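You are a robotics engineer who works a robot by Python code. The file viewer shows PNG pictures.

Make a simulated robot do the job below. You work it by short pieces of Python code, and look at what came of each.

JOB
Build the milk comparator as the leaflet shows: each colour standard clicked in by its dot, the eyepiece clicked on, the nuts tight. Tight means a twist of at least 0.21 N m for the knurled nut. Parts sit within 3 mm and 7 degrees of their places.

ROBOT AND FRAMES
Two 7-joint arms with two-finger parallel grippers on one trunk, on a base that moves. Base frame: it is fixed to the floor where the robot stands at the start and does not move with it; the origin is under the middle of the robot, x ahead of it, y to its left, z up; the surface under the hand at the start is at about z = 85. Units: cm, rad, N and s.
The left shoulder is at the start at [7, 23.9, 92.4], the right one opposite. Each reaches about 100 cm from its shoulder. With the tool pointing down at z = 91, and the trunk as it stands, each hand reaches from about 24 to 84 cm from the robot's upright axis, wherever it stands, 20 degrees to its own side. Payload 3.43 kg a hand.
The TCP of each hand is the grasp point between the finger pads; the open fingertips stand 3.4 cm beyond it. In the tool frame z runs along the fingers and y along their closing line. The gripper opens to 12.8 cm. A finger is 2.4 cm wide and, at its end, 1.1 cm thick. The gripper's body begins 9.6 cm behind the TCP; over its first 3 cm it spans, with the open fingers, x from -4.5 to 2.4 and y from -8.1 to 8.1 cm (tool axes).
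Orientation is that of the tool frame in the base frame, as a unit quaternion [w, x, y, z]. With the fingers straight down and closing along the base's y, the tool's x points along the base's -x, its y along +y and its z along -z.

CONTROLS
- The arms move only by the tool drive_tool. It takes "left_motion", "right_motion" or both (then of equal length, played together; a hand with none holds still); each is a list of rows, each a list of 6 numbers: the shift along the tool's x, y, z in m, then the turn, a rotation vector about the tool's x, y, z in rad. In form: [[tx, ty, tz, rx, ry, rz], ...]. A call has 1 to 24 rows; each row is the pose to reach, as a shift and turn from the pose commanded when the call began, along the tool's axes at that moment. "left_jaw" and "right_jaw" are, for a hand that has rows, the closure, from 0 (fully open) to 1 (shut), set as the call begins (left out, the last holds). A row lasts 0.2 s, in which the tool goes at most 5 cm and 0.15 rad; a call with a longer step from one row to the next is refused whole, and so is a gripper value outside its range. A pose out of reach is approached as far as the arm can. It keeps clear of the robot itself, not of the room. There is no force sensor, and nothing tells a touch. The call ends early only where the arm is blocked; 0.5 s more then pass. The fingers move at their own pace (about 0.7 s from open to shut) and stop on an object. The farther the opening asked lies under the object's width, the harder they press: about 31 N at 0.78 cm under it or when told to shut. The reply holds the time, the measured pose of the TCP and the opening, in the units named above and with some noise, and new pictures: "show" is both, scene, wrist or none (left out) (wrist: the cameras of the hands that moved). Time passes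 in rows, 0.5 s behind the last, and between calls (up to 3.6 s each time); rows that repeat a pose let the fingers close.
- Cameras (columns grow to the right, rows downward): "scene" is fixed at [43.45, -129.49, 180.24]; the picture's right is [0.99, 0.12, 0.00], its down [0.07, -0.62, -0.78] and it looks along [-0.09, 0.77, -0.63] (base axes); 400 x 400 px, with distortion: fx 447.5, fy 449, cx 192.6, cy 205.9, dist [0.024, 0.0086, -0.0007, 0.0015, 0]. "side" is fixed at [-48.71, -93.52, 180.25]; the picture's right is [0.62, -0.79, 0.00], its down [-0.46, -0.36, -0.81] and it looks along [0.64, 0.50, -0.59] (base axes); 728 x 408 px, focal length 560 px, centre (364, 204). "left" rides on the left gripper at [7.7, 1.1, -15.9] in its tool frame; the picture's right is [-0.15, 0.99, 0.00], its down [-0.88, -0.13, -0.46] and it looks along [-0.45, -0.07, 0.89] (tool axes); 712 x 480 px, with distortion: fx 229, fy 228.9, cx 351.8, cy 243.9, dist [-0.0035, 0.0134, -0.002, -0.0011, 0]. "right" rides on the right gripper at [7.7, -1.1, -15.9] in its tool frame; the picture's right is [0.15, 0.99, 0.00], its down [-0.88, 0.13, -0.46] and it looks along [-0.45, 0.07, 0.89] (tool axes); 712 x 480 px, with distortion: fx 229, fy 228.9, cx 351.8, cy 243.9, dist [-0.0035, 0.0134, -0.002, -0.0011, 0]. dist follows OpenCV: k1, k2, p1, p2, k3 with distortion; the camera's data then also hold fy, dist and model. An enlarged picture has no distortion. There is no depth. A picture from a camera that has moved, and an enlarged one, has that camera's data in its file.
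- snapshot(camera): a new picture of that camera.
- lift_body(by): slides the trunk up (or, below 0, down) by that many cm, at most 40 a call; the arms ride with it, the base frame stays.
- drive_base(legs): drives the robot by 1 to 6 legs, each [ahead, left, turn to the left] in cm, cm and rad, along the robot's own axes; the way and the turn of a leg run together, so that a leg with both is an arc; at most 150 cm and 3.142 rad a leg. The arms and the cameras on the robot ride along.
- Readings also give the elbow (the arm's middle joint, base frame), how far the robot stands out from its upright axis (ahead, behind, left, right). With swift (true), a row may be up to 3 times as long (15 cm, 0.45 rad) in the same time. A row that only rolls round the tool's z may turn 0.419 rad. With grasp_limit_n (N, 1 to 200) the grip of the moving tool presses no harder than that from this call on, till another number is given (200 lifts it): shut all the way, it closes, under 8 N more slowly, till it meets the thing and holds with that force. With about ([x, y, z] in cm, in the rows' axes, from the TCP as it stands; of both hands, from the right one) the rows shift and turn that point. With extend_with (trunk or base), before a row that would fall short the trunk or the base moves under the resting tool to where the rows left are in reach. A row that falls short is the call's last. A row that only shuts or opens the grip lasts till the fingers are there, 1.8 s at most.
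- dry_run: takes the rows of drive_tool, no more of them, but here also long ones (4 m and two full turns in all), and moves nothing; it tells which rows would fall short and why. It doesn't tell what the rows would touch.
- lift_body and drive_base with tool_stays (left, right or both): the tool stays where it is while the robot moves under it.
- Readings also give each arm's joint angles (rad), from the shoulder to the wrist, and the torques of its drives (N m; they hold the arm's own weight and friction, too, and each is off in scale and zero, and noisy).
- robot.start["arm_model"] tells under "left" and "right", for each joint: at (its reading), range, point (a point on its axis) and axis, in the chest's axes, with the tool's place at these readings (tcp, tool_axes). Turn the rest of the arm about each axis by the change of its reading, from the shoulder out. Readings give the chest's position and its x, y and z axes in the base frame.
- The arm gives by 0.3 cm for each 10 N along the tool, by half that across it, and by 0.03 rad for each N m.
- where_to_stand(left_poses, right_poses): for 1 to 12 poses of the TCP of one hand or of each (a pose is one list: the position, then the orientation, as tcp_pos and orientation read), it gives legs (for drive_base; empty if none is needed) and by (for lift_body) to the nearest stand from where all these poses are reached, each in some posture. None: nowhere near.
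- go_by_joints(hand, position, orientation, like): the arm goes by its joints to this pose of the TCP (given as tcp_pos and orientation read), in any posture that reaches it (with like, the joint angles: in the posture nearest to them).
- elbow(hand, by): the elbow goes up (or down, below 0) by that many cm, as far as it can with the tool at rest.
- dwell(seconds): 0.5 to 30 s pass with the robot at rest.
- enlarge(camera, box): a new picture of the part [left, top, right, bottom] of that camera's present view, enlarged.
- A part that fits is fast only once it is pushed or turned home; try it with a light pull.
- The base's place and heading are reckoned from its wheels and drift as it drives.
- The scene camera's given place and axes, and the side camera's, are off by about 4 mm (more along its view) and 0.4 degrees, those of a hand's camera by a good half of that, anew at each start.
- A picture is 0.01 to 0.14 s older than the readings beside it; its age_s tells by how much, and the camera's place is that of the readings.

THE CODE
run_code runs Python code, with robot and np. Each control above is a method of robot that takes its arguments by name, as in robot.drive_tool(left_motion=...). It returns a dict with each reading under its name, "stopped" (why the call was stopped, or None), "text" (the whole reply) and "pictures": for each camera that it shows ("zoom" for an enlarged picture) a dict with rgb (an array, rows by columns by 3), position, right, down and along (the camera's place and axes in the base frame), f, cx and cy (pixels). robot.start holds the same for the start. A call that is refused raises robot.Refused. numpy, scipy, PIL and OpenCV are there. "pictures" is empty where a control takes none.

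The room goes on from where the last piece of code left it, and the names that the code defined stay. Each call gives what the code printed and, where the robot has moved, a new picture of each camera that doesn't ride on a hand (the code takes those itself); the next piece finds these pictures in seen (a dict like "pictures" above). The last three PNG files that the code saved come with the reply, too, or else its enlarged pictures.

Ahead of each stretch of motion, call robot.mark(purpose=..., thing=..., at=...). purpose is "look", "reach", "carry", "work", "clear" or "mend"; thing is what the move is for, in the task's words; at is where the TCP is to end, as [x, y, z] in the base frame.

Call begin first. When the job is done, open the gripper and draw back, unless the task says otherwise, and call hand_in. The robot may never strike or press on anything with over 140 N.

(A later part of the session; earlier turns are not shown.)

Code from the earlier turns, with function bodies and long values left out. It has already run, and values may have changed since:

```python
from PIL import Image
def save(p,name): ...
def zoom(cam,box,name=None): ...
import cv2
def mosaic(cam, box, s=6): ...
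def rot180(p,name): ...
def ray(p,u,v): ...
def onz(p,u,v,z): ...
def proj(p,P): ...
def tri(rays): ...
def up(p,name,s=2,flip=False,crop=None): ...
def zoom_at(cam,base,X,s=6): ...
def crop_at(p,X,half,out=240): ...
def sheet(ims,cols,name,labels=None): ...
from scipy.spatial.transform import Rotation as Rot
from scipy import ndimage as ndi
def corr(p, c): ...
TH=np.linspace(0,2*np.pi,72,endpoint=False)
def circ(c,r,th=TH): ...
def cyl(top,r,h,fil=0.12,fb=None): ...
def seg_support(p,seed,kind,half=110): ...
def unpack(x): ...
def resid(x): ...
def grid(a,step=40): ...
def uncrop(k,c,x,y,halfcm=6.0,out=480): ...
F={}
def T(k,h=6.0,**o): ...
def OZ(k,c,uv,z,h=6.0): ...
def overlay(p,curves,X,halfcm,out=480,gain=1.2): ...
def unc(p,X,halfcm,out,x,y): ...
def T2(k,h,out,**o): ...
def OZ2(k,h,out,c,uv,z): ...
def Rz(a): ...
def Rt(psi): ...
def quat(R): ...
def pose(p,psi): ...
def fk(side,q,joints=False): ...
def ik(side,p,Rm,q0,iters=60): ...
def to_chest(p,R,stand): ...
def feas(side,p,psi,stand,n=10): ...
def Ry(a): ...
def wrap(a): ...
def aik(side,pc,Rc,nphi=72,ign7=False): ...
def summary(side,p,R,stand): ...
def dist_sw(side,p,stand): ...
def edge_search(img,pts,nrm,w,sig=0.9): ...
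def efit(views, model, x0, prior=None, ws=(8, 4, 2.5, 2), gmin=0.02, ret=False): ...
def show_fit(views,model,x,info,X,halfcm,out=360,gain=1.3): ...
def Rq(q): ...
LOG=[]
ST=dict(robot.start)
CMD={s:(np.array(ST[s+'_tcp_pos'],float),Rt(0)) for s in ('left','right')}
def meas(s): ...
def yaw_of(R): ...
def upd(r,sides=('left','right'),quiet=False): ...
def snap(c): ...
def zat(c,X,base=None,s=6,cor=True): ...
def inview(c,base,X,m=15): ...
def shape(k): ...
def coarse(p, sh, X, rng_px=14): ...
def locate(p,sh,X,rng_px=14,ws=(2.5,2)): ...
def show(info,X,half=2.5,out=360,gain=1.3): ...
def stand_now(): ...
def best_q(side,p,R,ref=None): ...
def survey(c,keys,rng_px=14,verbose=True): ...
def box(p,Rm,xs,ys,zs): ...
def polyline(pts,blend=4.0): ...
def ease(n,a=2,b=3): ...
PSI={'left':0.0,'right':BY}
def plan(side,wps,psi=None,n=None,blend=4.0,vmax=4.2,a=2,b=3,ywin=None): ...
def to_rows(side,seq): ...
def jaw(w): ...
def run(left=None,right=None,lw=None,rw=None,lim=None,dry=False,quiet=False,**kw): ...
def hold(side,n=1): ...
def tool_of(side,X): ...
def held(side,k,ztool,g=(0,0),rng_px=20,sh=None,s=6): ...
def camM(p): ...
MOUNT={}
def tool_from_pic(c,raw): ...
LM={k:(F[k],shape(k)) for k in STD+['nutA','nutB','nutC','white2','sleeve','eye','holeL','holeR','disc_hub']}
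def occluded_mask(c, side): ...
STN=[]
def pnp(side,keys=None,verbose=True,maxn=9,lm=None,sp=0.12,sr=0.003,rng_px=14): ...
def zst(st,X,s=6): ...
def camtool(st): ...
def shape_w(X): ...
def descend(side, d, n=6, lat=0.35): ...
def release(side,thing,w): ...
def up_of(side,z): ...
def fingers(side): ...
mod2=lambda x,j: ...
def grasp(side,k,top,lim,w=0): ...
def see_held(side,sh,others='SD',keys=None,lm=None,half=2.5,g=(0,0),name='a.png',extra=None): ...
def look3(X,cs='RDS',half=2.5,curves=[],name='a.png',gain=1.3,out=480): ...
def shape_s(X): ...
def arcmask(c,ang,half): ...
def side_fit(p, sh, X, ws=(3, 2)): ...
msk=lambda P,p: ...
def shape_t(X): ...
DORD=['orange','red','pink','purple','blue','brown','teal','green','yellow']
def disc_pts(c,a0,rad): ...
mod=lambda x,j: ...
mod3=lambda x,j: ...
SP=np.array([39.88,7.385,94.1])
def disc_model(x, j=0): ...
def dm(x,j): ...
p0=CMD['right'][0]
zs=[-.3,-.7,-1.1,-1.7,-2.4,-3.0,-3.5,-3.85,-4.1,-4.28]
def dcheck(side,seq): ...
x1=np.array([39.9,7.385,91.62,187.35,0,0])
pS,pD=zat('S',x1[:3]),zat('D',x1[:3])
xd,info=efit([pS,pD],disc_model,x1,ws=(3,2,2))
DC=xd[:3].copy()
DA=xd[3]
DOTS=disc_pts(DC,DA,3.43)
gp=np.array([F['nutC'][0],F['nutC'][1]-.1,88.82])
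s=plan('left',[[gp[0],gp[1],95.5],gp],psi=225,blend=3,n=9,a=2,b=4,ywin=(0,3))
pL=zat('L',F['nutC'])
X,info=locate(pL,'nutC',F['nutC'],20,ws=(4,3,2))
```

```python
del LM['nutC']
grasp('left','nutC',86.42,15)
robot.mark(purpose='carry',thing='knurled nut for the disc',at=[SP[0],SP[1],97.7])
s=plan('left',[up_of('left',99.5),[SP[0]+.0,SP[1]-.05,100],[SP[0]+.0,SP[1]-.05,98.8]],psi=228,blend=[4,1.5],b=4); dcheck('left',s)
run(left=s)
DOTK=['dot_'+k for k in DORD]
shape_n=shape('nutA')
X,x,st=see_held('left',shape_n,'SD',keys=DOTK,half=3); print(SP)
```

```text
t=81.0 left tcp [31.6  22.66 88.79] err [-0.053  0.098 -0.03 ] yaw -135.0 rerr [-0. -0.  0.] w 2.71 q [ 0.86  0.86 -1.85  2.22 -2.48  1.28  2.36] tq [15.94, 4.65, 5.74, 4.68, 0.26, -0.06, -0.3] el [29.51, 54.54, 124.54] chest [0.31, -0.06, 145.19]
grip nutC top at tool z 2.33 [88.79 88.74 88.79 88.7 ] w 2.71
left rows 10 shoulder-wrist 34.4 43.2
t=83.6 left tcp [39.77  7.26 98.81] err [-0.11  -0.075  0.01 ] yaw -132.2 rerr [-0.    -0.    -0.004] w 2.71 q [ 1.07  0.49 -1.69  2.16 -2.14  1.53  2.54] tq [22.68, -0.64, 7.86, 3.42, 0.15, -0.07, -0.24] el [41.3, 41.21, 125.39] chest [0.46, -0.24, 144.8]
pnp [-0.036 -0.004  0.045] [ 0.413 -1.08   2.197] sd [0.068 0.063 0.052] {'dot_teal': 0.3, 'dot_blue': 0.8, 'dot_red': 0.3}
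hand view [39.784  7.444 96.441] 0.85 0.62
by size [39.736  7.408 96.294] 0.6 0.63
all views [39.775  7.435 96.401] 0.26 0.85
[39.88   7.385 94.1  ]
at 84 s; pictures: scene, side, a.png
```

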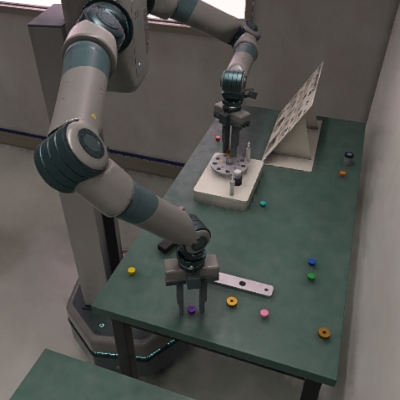

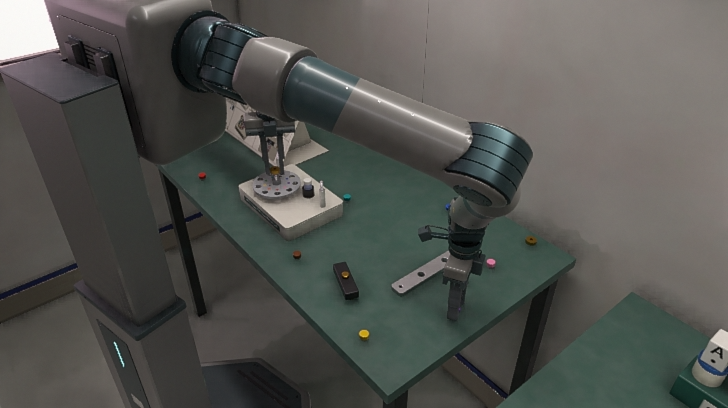

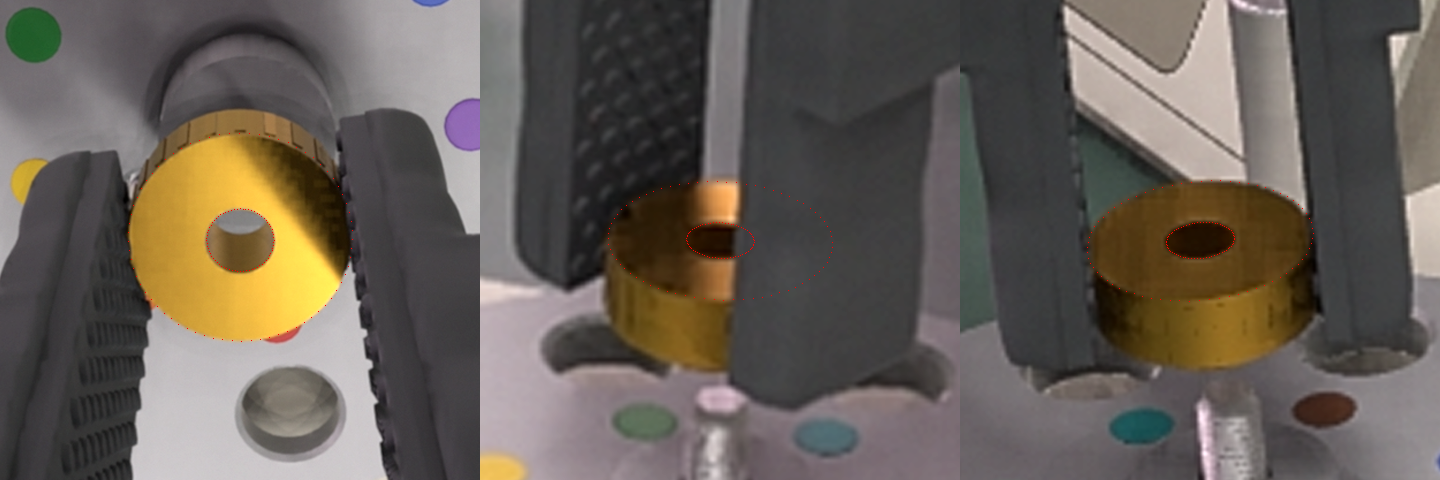

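```python
SP=np.array([39.885,7.385,94.1])
p0=CMD['left'][0]
run(left=[(p0+[.115*a,-.05*a,z],PSI['left']) for a,z in ((.8,-.3),(1,-.65),(1,-.95),(1,-1.15),(1,-1.27))])
def nut_fit(X0,cs='SD',name='a.png',hand=None,ws=(4,3,2,2)):
    vs=[zat(c,X0) for c in cs]; mod=lambda x,j:shape_n(x)
    x,info=efit(vs,mod,X0,ws=ws); print('nut',x,info['med'],info['inl'])
    ims=show_fit(vs,mod,x,info,x,3,480,1.5)
    if hand: ims.append(overlay(zat(hand,x),[],x,3,480,1.2))
    if name: sheet(ims,len(ims),name)
    return x
x=nut_fit(np.array([SP[0],SP[1],95.25]),hand='L')
```

```text
t=85.1 left tcp [39.88  7.27 97.58] err [-0.115 -0.015  0.05 ] yaw -132.2 rerr [ 0.001 -0.002 -0.004] w 2.71 q [ 1.05  0.48 -1.7   2.13 -2.16  1.52  2.53] tq [22.18, -0.87, 8.01, 3.61, 0.06, -0.15, -0.25] el [40.99, 41.06, 124.82] chest [0.48, -0.27, 144.8]
nut [39.913  7.448 95.066] 0.16 0.93
at 85 s; pictures: scene, side, a.png
```

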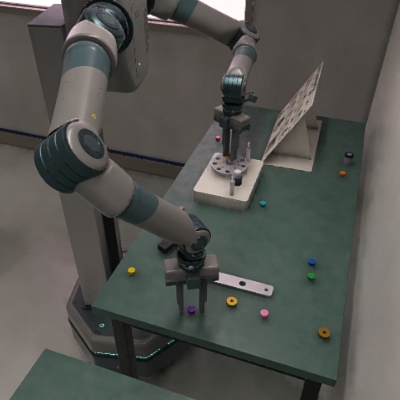

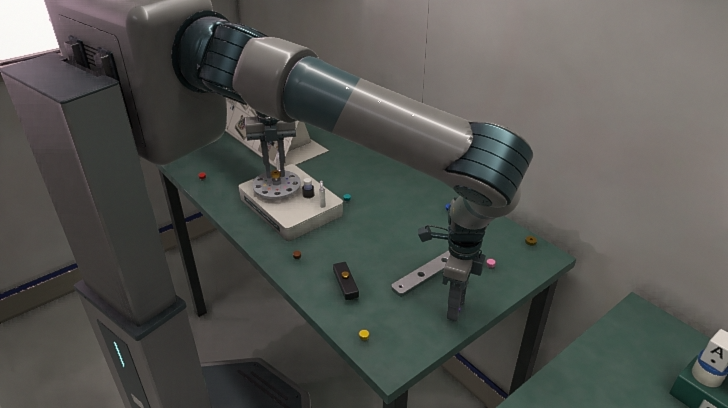

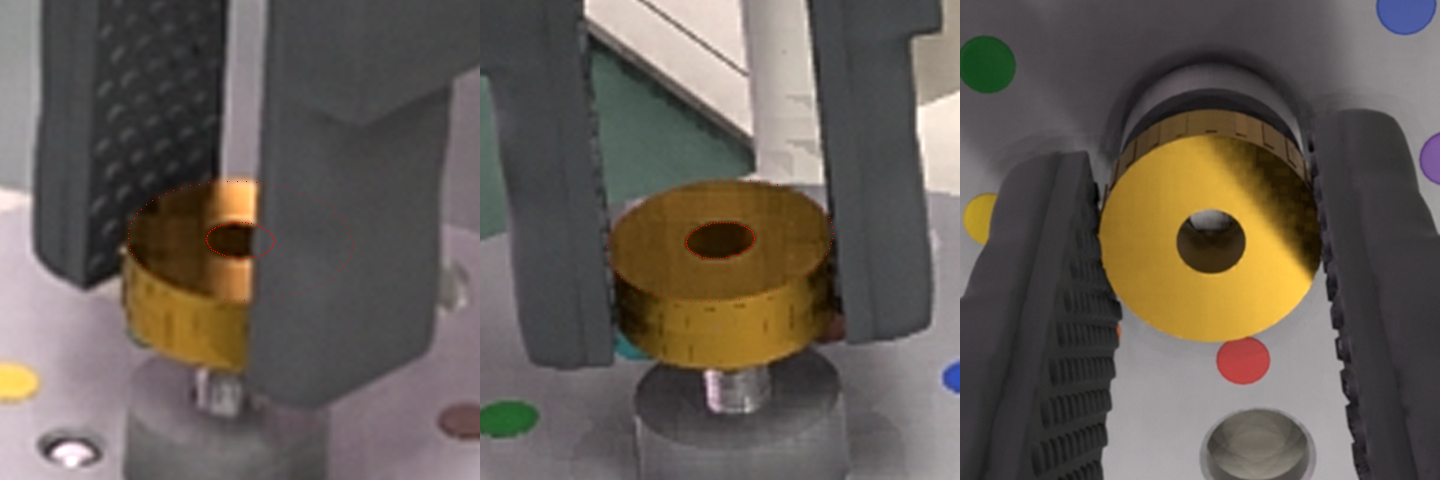

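```python
p0=CMD['left'][0]
run(left=[(p0+[-.02,-.05,z],PSI['left']) for z in (-.2,-.4)])
x=nut_fit(np.array([SP[0],SP[1],94.85]),hand='L',ws=(5,3,2,2))
```

```text
t=85.7 left tcp [39.82  7.4  97.13] err [-0.155  0.165  0.   ] yaw -132.2 rerr [-0.    -0.    -0.004] w 2.72 q [ 1.04  0.48 -1.7   2.13 -2.17  1.51  2.52] tq [21.12, -0.01, 8.48, 4.03, 0.17, -0.11, -0.13] el [40.83, 40.96, 124.83] chest [0.48, -0.27, 144.8]
nut [39.917  7.417 94.708] 0.18 0.95
at 86 s; pictures: scene, side, a.png
```

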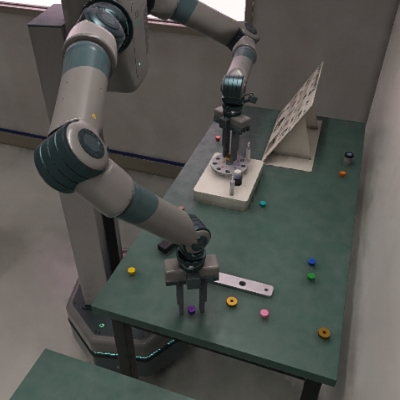

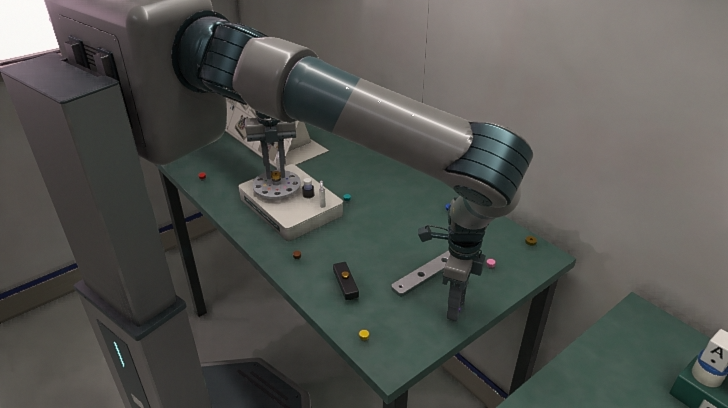

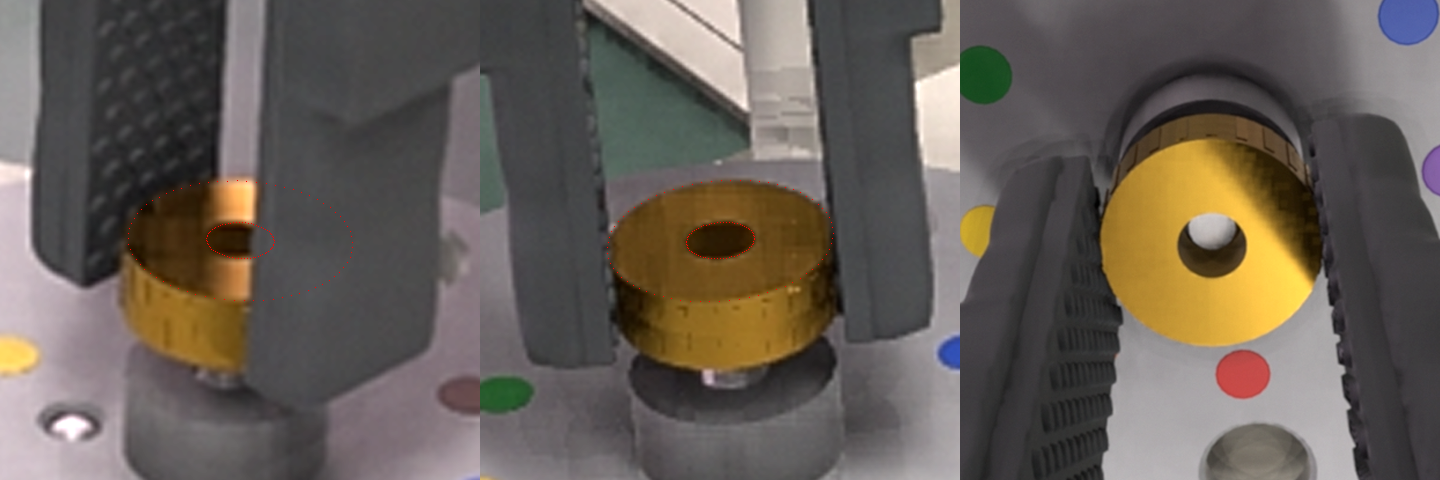

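```python
def stroke_seq(side,dpsi,dz,g=(0,0),dz0=0.0,step=0.40):
    p0=CMD[side][0]; ps0=PSI[side]; gv=np.array([g[0],g[1],0.]); C=p0+Rt(ps0).apply(gv); n=2
    while np.diff(np.r_[0,ease(n,1,1)]).max()*abs(np.radians(dpsi))>step: n+=1
    return [(C-Rt(ps0+dpsi*u).apply(gv)+[0,0,dz*u+dz0*min(1,(i+1)/2)],ps0+dpsi*u) for i,u in enumerate(ease(n,1,1))]
robot.mark(purpose='work',thing='knurled nut on the disc',at=[SP[0],SP[1],96.6])
s=stroke_seq('left',-300,-0.15,g=(0.12,0),dz0=-0.25); print(len(s))
try:
    run(left=s)
    x=nut_fit(np.array([SP[0],SP[1],94.5]),hand='L',ws=(5,3,2,2))
except robot.Refused as ex: print('refused',ex)
```

```text
15
t=89.3 left tcp [40.01  7.26 96.87] err [-0.082  0.05   0.14 ] yaw -72.0 rerr [-0.     0.003 -0.   ] w 2.67 q [ 1.54  0.26 -2.33  2.12 -2.06  0.96 -2.37] tq [26.11, -0.71, 7.14, 0.73, -0.16, 0.47, -0.22] el [49.03, 32.58, 141.22] chest [0.38, -0.25, 144.8]
nut [39.886  7.358 94.632] 0.22 0.91
at 89 s; pictures: scene, side, a.png
```

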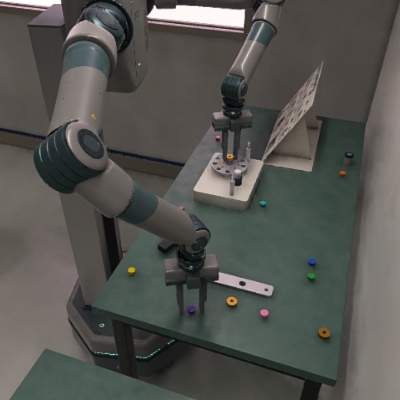

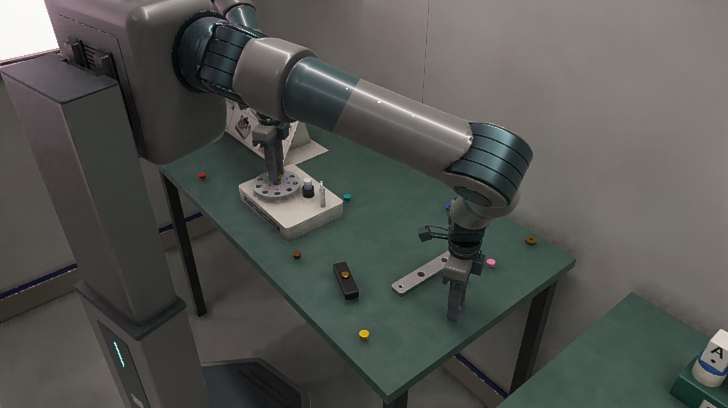

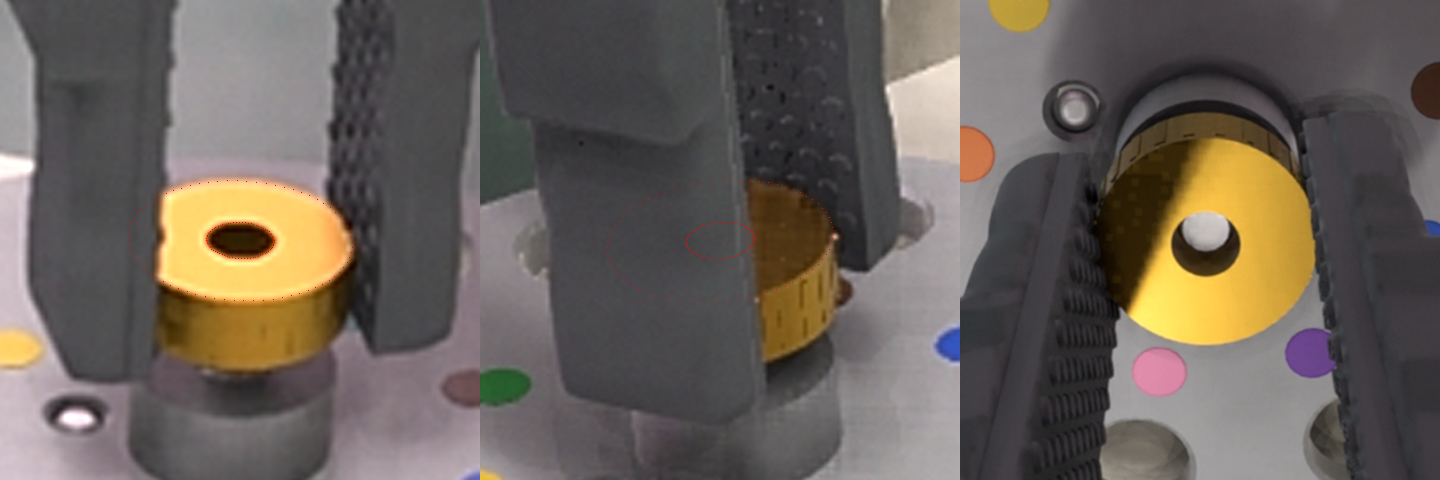

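```python
s0=[s for s in STN if s['c']=='L'][-1]
Rtool=camM(s0['cam'])@MOUNT['L'][1].T
TM={'L':Rtool.T@(s0['cam']['position']-np.array([39.695,7.345,98.77]))}; print(TM)
def true_tool(st):
    Rm=camM(st['cam'])@MOUNT[st['c']][1].T; return st['cam']['position']-Rm@TM[st['c']],Rot.from_matrix(Rm)
def rewind(side,dpsi,pnew,w,step=0.41):
    p0=CMD[side][0]; ps0=PSI[side]; n=2
    while np.diff(np.r_[0,ease(n,1,1)]).max()*abs(np.radians(dpsi))>step: n+=1
    s=[(p0,ps0)]+[(p0+(np.array(pnew)-p0)*u,ps0+dpsi*u) for u in ease(n,1,1)]
    run(**{side:s,side[0]+'w':w})
def nut_in_hand(side,N,keys=None):
    st=pnp(side,keys); 
    X,i=locate(zst(st,N),shape_n,N,16,ws=(4,3,2)); p,R=true_tool(st); g=R.inv().apply(X-p)
    print('nut',X-N,i['med'],i['inl'],'in tool',g,'tool-cmd',p-(X-N)-CMD[side][0]); return g,p-(X-N),i
rewind('left',330,[40.05,7.345,97.0],3.9)
x=nut_fit(np.array([SP[0],SP[1],94.63]),hand='L')
g,pt,i=nut_in_hand('left',np.array([SP[0],SP[1],x[2]]),DOTK)
```

```text
{'L': array([  7.597,   1.104, -15.981])}
t=93.6 left tcp [39.8   7.48 97.  ] err [-0.25   0.135  0.   ] yaw -102.0 rerr [-0.    -0.003 -0.   ] w 3.86 q [ 0.59  0.43 -1.15  2.12 -2.4   1.9   2.72] tq [18.62, -0.22, 7.14, 4.91, 0.22, -0.04, -0.25] el [30.21, 39.45, 112.33] chest [0.47, -0.22, 144.84]
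nut [39.879  7.38  94.634] 0.17 0.97
pnp [-0.088  0.033 -0.135] [ 0.402 -0.994 -1.269] sd [0.065 0.06  0.047] {'dot_teal': 0.1, 'dot_brown': 0.3, 'dot_yellow': 0.6, 'dot_pink': 0.4}
nut [ 0.003 -0.019  0.   ] 0.47 0.85 in tool [-0.024  0.028  2.443] tool-cmd [-0.195  0.063  0.076]
at 94 s; pictures: scene, side, a.png
```

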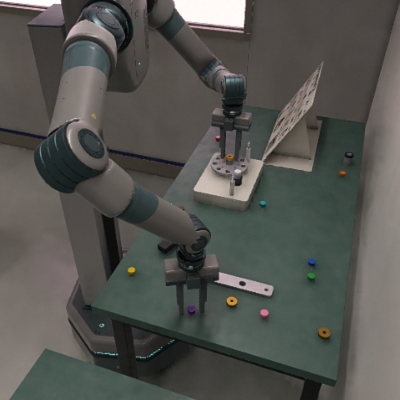

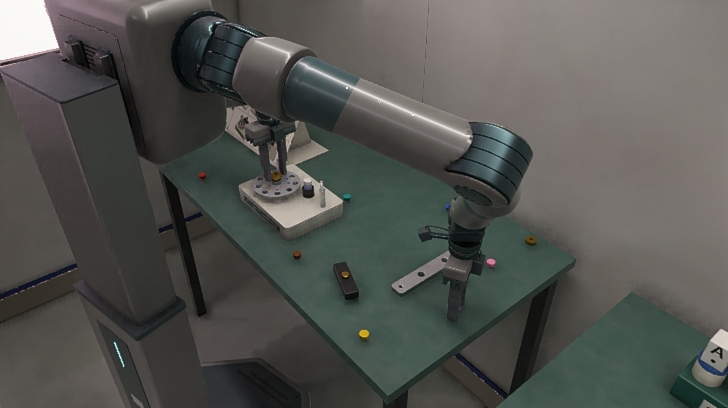

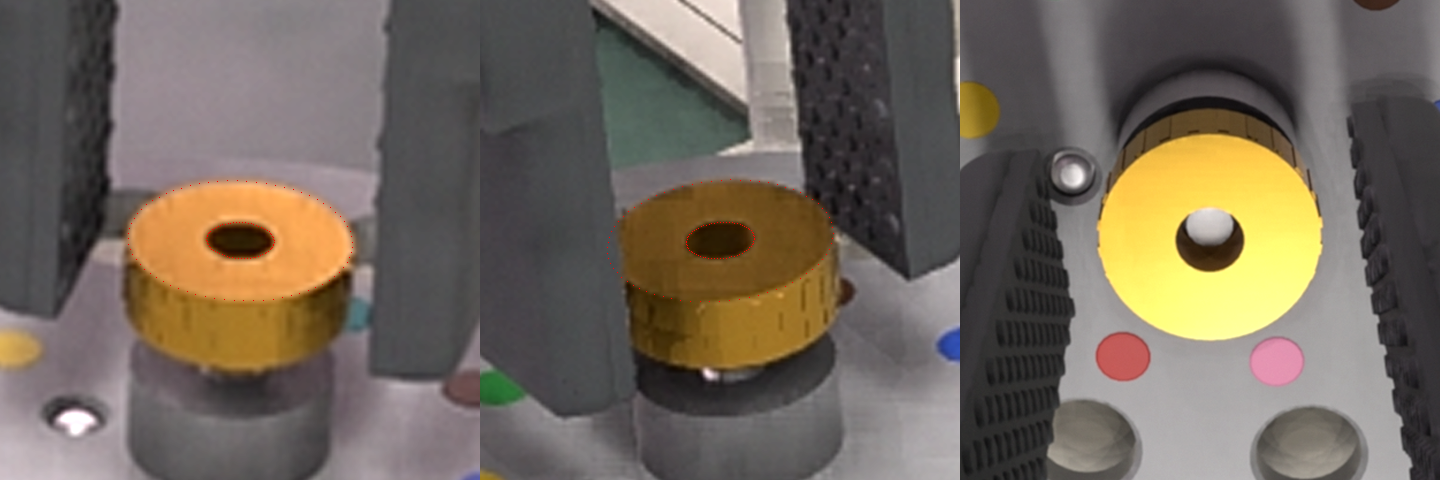

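```python
def screw(side,dpsi=-330,dz=-0.12,dz0=-0.04,lim=15,g=(0,0)):
    run(**{side:hold(side),side[0]+'w':0},lim=lim,quiet=True); t0=ST[side+'_joint torques'][6]
    run(**{side:stroke_seq(side,dpsi,dz,g=g,dz0=dz0)}); print('wrist torque before/after',t0,ST[side+'_joint torques'][6],'yaw lag',wrap(np.radians(yaw_of(meas(side)[1])-PSI[side])).round(4))
screw('left')
x=nut_fit(np.array([SP[0],SP[1],94.5]),hand='L')
```

```text
t=99.0 left tcp [39.95  7.62 96.9 ] err [-0.1    0.275  0.06 ] yaw -71.7 rerr [-0.005  0.004  0.005] w 2.67 q [ 1.49  0.3  -2.28  2.12 -2.08  1.01 -2.4 ] tq [26.52, -0.44, 7.97, 1.84, -0.35, 0.23, -0.2] el [48.32, 34.11, 139.51] chest [0.27, -0.23, 145.16]
wrist torque before/after -0.29 -0.2 yaw lag 0.0052
nut [39.89   7.42  94.487] 0.28 0.9
at 99 s; pictures: scene, side, a.png
```

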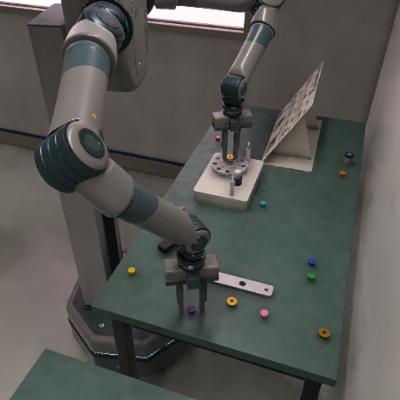

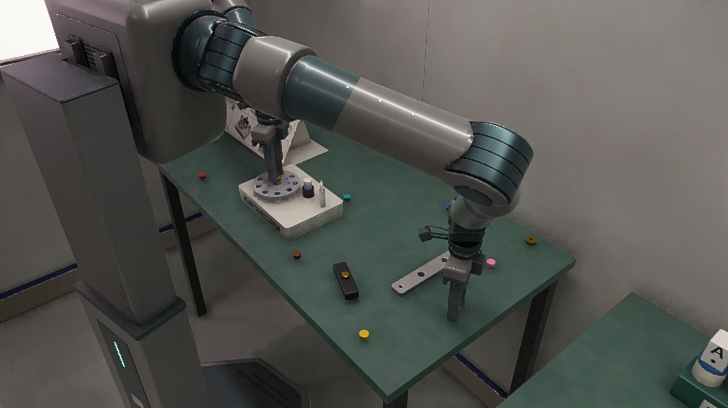

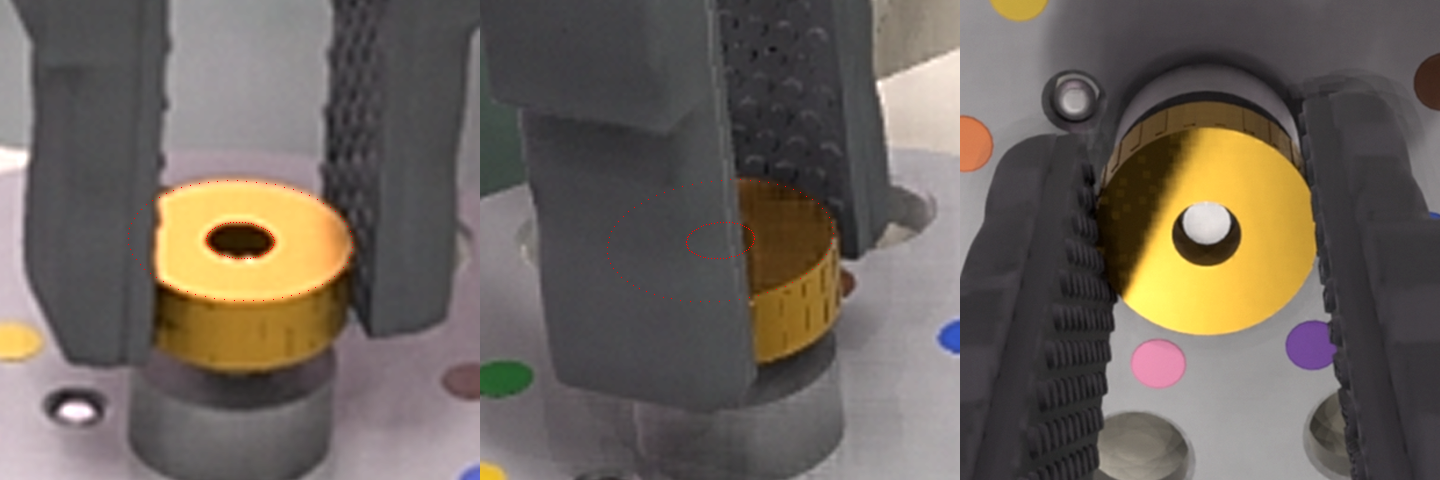

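```python
def base_check():
    x1=np.array([*DC,DA,0,0]); vs=[zat(c,DC) for c in 'SD']
    mod=lambda x,j:disc_model([x[0],x[1],x[2],x[3],0,0])
    x_,i=efit(vs,mod,x1[:4],ws=(2.5,2)); print('disc moved',x_-x1[:4],i['med'],i['inl']); return x_
rewind('left',330,[40.04,7.30,96.8],3.9)
x=nut_fit(np.array([SP[0],SP[1],94.5]),name=None); base_check()
g,pt,i=nut_in_hand('left',np.array([SP[0],SP[1],x[2]]),DOTK)
if np.hypot(*g[:2])<0.15:
    screw('left'); x=nut_fit(np.array([SP[0],SP[1],94.38]),hand='L')
```

```text
t=103.2 left tcp [39.99  7.62 96.92] err [-0.05  0.32  0.12] yaw -101.8 rerr [-0.002 -0.004  0.004] w 3.84 q [ 0.58  0.43 -1.14  2.12 -2.4   1.9   2.71] tq [18.16, -0.57, 6.19, 4.92, 0.23, 0.12, -0.26] el [29.97, 38.87, 112.19] chest [0.38, -0.23, 145.03]
nut [39.895  7.403 94.5  ] 0.19 0.98
disc moved [-0.002 -0.    -0.003  0.026] 0.2 0.93
pnp [ 0.008 -0.054 -0.018] [ 1.816  1.368 -0.836] sd [0.062 0.071 0.04 ] {'dot_teal': 0.5, 'dot_green': 2.3, 'dot_brown': 2.5, 'dot_yellow': 0.3, 'dot_red': 0.4, 'dot_pink': 0.2}
nut [-0.009 -0.01   0.   ] 0.47 0.87 in tool [-0.085 -0.035  2.504] tool-cmd [-0.118  0.161  0.204]
t=107.7 left tcp [39.96  7.56 96.81] err [-0.08  0.26  0.17] yaw -72.2 rerr [-0.     0.003 -0.003] w 2.66 q [ 1.49  0.3  -2.26  2.12 -2.07  1.02 -2.42] tq [25.4, -1.69, 8.3, 0.5, -0.12, 0.33, -0.26] el [47.85, 34.52, 138.99] chest [0.29, -0.23, 144.81]
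wrist torque before/after -0.15 -0.26 yaw lag -0.0032
nut [39.891  7.436 94.36 ] 0.28 0.89
at 108 s; pictures: scene, side, a.png
```

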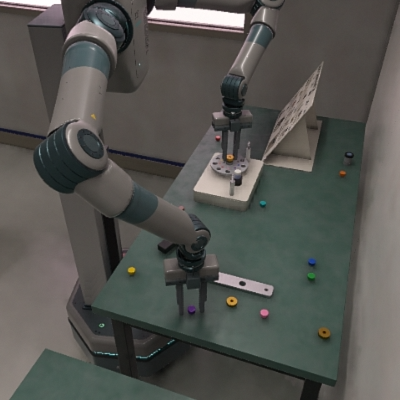

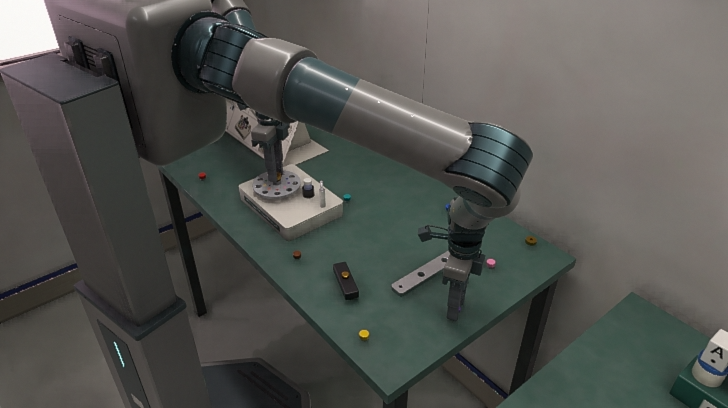

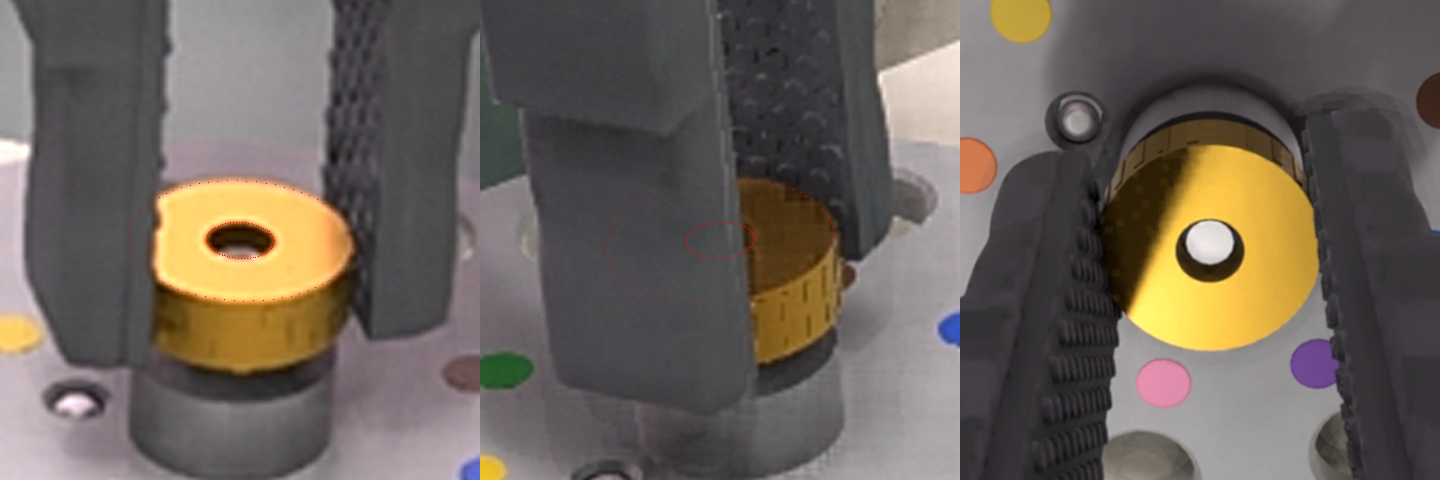

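```python
rewind('left',330,[40.02,7.22,96.6],3.9)
x=nut_fit(np.array([SP[0],SP[1],94.37]),name=None)
g,pt,i=nut_in_hand('left',np.array([SP[0],SP[1],x[2]]),DOTK)
if np.hypot(*g[:2])<0.15:
    screw('left',dz=-0.13,dz0=0); x=nut_fit(np.array([SP[0],SP[1],94.25]),hand='L')
```

```text
t=111.9 left tcp [39.9   7.32 96.71] err [-0.12  0.1   0.11] yaw -101.9 rerr [-0.002 -0.001  0.001] w 3.87 q [ 0.56  0.42 -1.12  2.12 -2.42  1.91  2.69] tq [18.22, -0.56, 6.72, 5.69, 0.21, 0.01, -0.21] el [29.54, 38.42, 111.22] chest [0.45, -0.23, 144.94]
nut [39.891  7.393 94.39 ] 0.23 0.95
pnp [-0.083  0.056 -0.105] [-0.857 -0.583 -0.404] sd [0.061 0.065 0.05 ] {'dot_teal': 0.4, 'dot_brown': 0.2, 'dot_pink': 0.2}
nut [ 0.006 -0.024  0.   ] 0.37 0.92 in tool [ 0.05  -0.089  2.231] tool-cmd [-0.061  0.096  0.021]
t=116.7 left tcp [39.85  7.37 96.58] err [-0.17  0.15  0.11] yaw -71.9 rerr [ 0.002 -0.001  0.002] w 2.67 q [ 1.46  0.31 -2.25  2.11 -2.08  1.04 -2.41] tq [25.34, -1.29, 7.49, 2.53, 0.27, 0.0, -0.29] el [48.45, 34.4, 138.76] chest [0.34, -0.3, 145.03]
wrist torque before/after -0.29 -0.29 yaw lag 0.0024
nut [39.875  7.423 94.26 ] 0.26 0.91
at 117 s; pictures: scene, side, a.png
```

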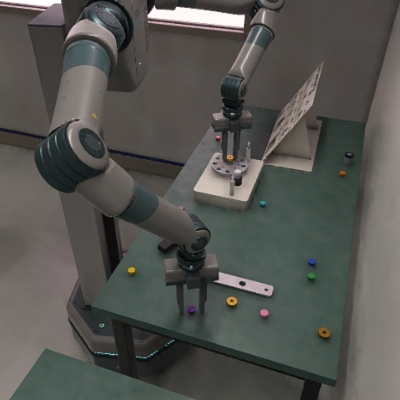

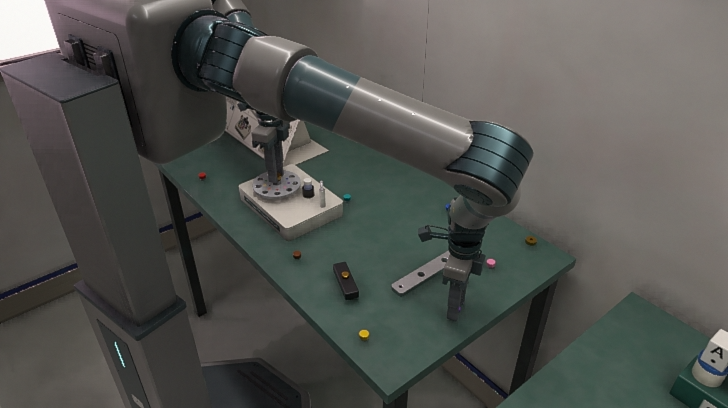

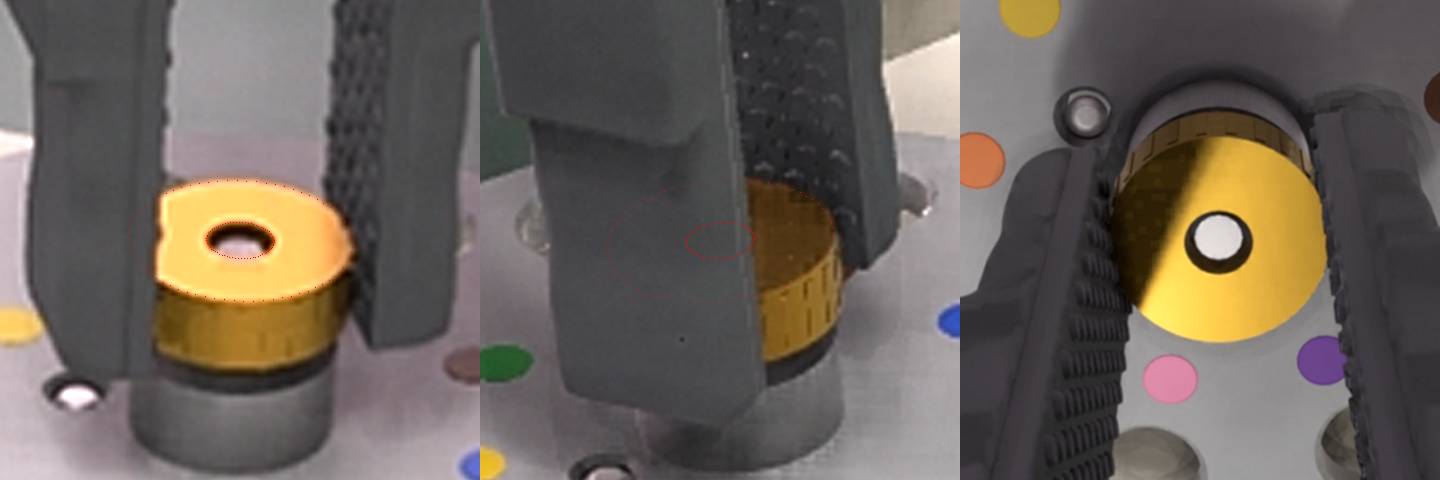

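```python
rewind('left',320,[39.98,7.25,96.58],3.9)
x=nut_fit(np.array([SP[0],SP[1],94.27]),name=None)
g,pt,i=nut_in_hand('left',np.array([SP[0],SP[1],x[2]]),DOTK)
if np.hypot(*g[:2])<0.15:
    screw('left',dpsi=-180,dz=-0.05,dz0=0); x=nut_fit(np.array([SP[0],SP[1],94.22]),hand='L'); base_check()
```

```text
t=120.7 left tcp [39.9   7.27 96.61] err [-0.08  0.02  0.03] yaw -111.9 rerr [-0.003  0.001  0.002] w 3.85 q [ 0.6   0.43 -1.17  2.12 -2.39  1.88  2.55] tq [18.51, 0.55, 6.75, 5.75, 0.22, -0.04, -0.11] el [30.5, 39.01, 112.5] chest [0.33, -0.24, 144.86]
nut [39.881  7.381 94.284] 0.15 0.99
pnp [-0.067 -0.    -0.035] [ 0.556 -0.564  0.397] sd [0.062 0.062 0.05 ] {'dot_teal': 1.0, 'dot_brown': 1.7, 'dot_pink': 0.1, 'dot_red': 0.3}
nut [ 0.001 -0.006  0.   ] 0.45 0.97 in tool [ 0.051 -0.073  2.446] tool-cmd [-0.042  0.058  0.15 ]
t=124.2 left tcp [39.78  7.3  96.54] err [-0.2   0.05  0.01] yaw 68.4 rerr [ 0.003 -0.001  0.007] w 2.72 q [ 1.17  0.46 -1.87  2.12 -2.14  1.38 -0.18] tq [24.05, 0.32, 7.55, 3.67, 0.27, 0.32, -0.42] el [43.17, 39.71, 128.65] chest [0.36, -0.25, 144.84]
wrist torque before/after -0.25 -0.42 yaw lag 0.0069
nut [39.879  7.37  94.24 ] 0.16 0.93
disc moved [-0.     0.002 -0.003 -0.003] 0.19 0.94
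at 124 s; pictures: scene, side, a.png
```

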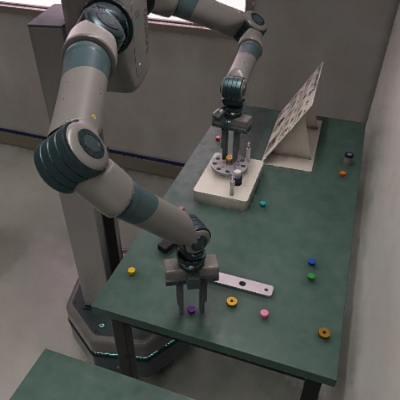

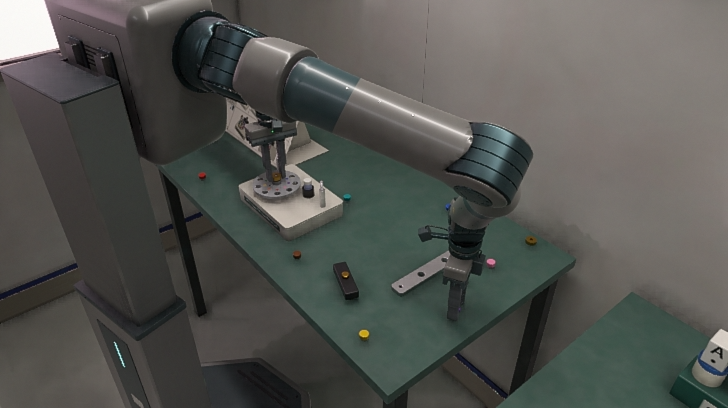

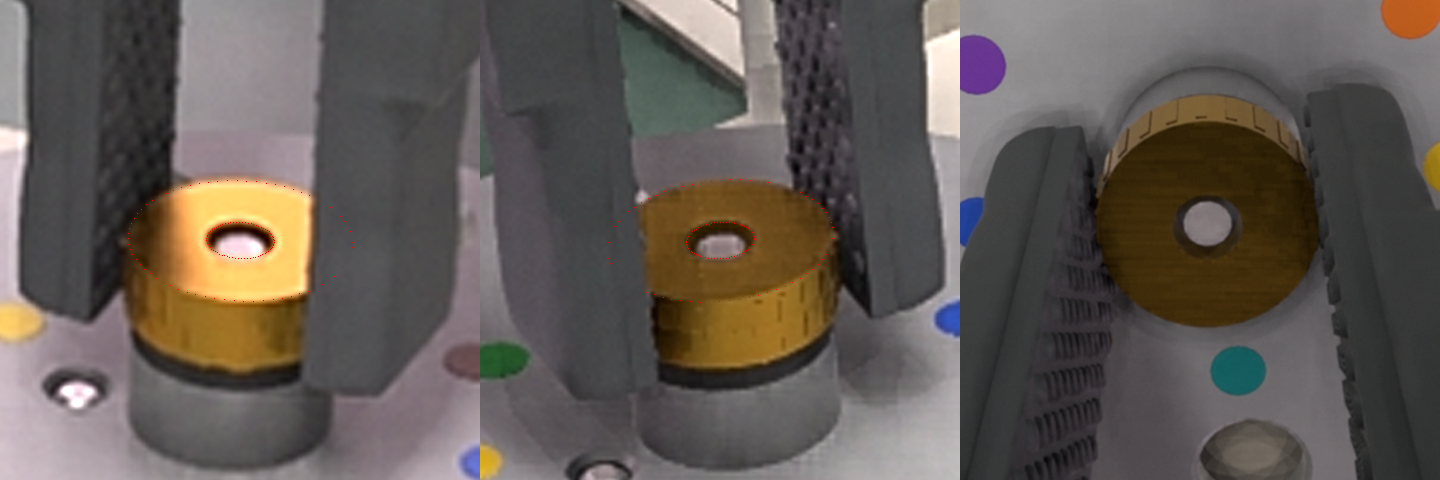

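```python
def knurl(side_cam,N,p=None):
    # angle of the nut's ribs (24 a turn) from the side wall's stripes
    p=p or zat(side_cam,N); v=p['position']-N; a0=np.arctan2(v[1],v[0]); th=a0+np.radians(np.arange(-50,50.1,.25)); img=np.asarray(p['rgb']).astype(np.float32).mean(2); rows=[]
    for dz in np.linspace(.15,.9,12):
        uv=proj(p,circ(N-[0,0,dz],1.42,th)).astype(np.float32); rows.append(cv2.remap(img,uv[None,:,0],uv[None,:,1],cv2.INTER_LINEAR)[0])
    return np.degrees(th),np.array(rows)
def strip(rows): 
    r=rows/np.maximum(ndi.gaussian_filter1d(rows.mean(0),25),1); return np.repeat(np.clip(128+(r-1)*300,0,255),6,0).astype('uint8')
N=np.array([39.882,7.38,94.24]); K0={c:knurl(c,N) for c in 'SD'}; a0=overlay(zat('L',N),[],N,2.2,480,1.8)
run(left=hold('left'),lw=0,lim=26,quiet=True); print(ST['left_joint torques'],ST['left_gripper_width'])
run(left=[(CMD['left'][0],PSI['left']-d) for d in (7,15,22)])
K1={c:knurl(c,N) for c in 'SD'}; a1=overlay(zat('L',N),[],N,2.2,480,1.8)
sheet([a0,a1],2,'a.png'); Image.fromarray(np.concatenate([strip(K[c][1]) for c in 'SD' for K in (K0,K1)])).resize((1203,576)).save('b.png'); base_check()
```

```text
[23.67, -1.22, 8.37, 3.89, 0.29, 0.24, -0.58] 2.69
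t=125.8 left tcp [39.77  7.32 96.54] err [-0.21  0.07  0.01] yaw 46.4 rerr [-0.003  0.001  0.007] w 2.64 q [ 1.23  0.44 -1.94  2.12 -2.12  1.32 -0.53] tq [23.92, 0.16, 8.35, 3.76, 0.21, -0.23, -0.5] el [44.21, 39.55, 130.32] chest [0.36, -0.23, 144.84]
disc moved [-0.002 -0.001 -0.     0.006] 0.19 0.93
at 126 s; pictures: scene, side, a.png, b.png
```

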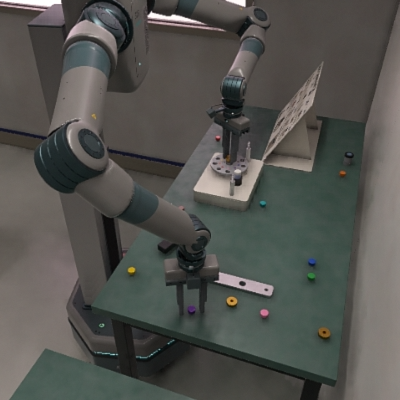

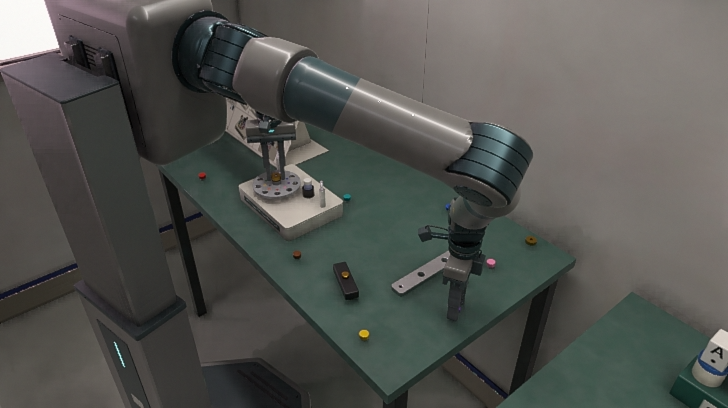

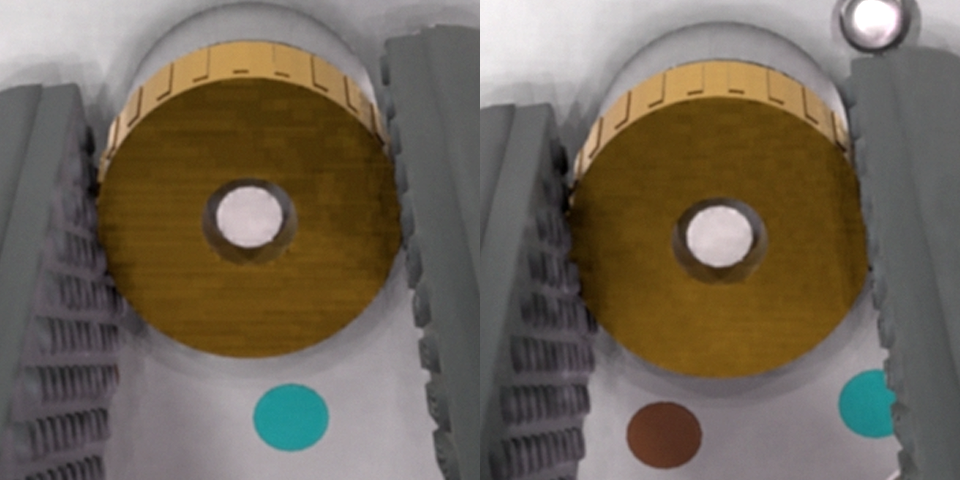

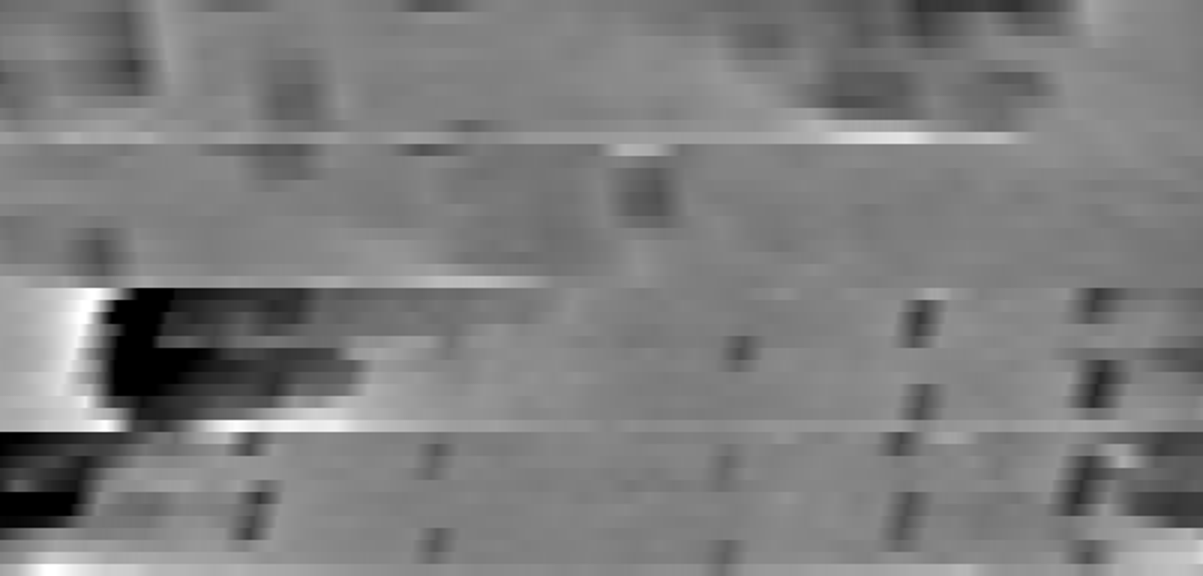

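```python
run(left=[(CMD['left'][0],PSI['left']-d) for d in (0,7,15,20)],lw=0,lim=200)
K2={c:knurl(c,N) for c in 'SD'}; a2=overlay(zat('L',N),[],N,2.2,480,1.8)
sheet([a1,a2],2,'a.png'); Image.fromarray(np.concatenate([strip(K['D'][1]) for K in (K0,K1,K2)])).resize((1203,432)).save('b.png'); base_check()
print([ (l[0]['clock'],l[0]['left_joint torques'][6]) for l in LOG if 'left_joint torques' in l[0]])
```

```text
t=127.1 left tcp [39.8   7.34 96.54] err [-0.18  0.09  0.01] yaw 26.8 rerr [0.001 0.004 0.014] w 2.69 q [ 1.28  0.42 -2.    2.11 -2.1   1.27 -0.84] tq [25.51, -1.62, 8.75, 3.06, -0.04, -0.27, -0.6] el [45.1, 38.82, 131.76] chest [0.33, -0.22, 144.84]
disc moved [ 0.001  0.003 -0.004 -0.001] 0.2 0.94
[(6.5, -0.14), (9.1, -0.26), (16.0, -0.24), (19.8, -0.25), (21.4, -0.33), (25.5, -0.2), (27.1, -0.3), (28.4, -0.21), (32.2, -0.2), (34.0, -0.24), (37.6, -0.28), (39.0, -0.22), (39.6, -0.17), (42.8, -0.29), (44.1, -0.23), (46.8, -0.26), (48.6, -0.22), (49.2, -0.24), (52.5, -0.26), (54.9, -0.26), (58.5, -0.25), (60.3, -0.34), (60.9, -0.21), (63.8, -0.22), (64.3, -0.18), (68.6, -0.24), (70.8, -0.26), (71.4, -0.27), (76.9, -0.25), (79.6, -0.26), (81.0, -0.3), (83.6, -0.24), (85.1, -0.25), (85.7, -0.13), (89.3, -0.22), (93.6, -0.25), (95.1, -0.29), (99.0, -0.2), (103.2, -0.26), (103.9, -0.15), (107.7, -0.26), (111.9, -0.21), (113.0, -0.29), (116.7, -0.29), (120.7, -0.11), (121.9, -0.25), (124.2, -0.42), (124.7, -0.58), (125.8, -0.5), (127.1, -0.6)]
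at 127 s; pictures: scene, side, a.png, b.png
```

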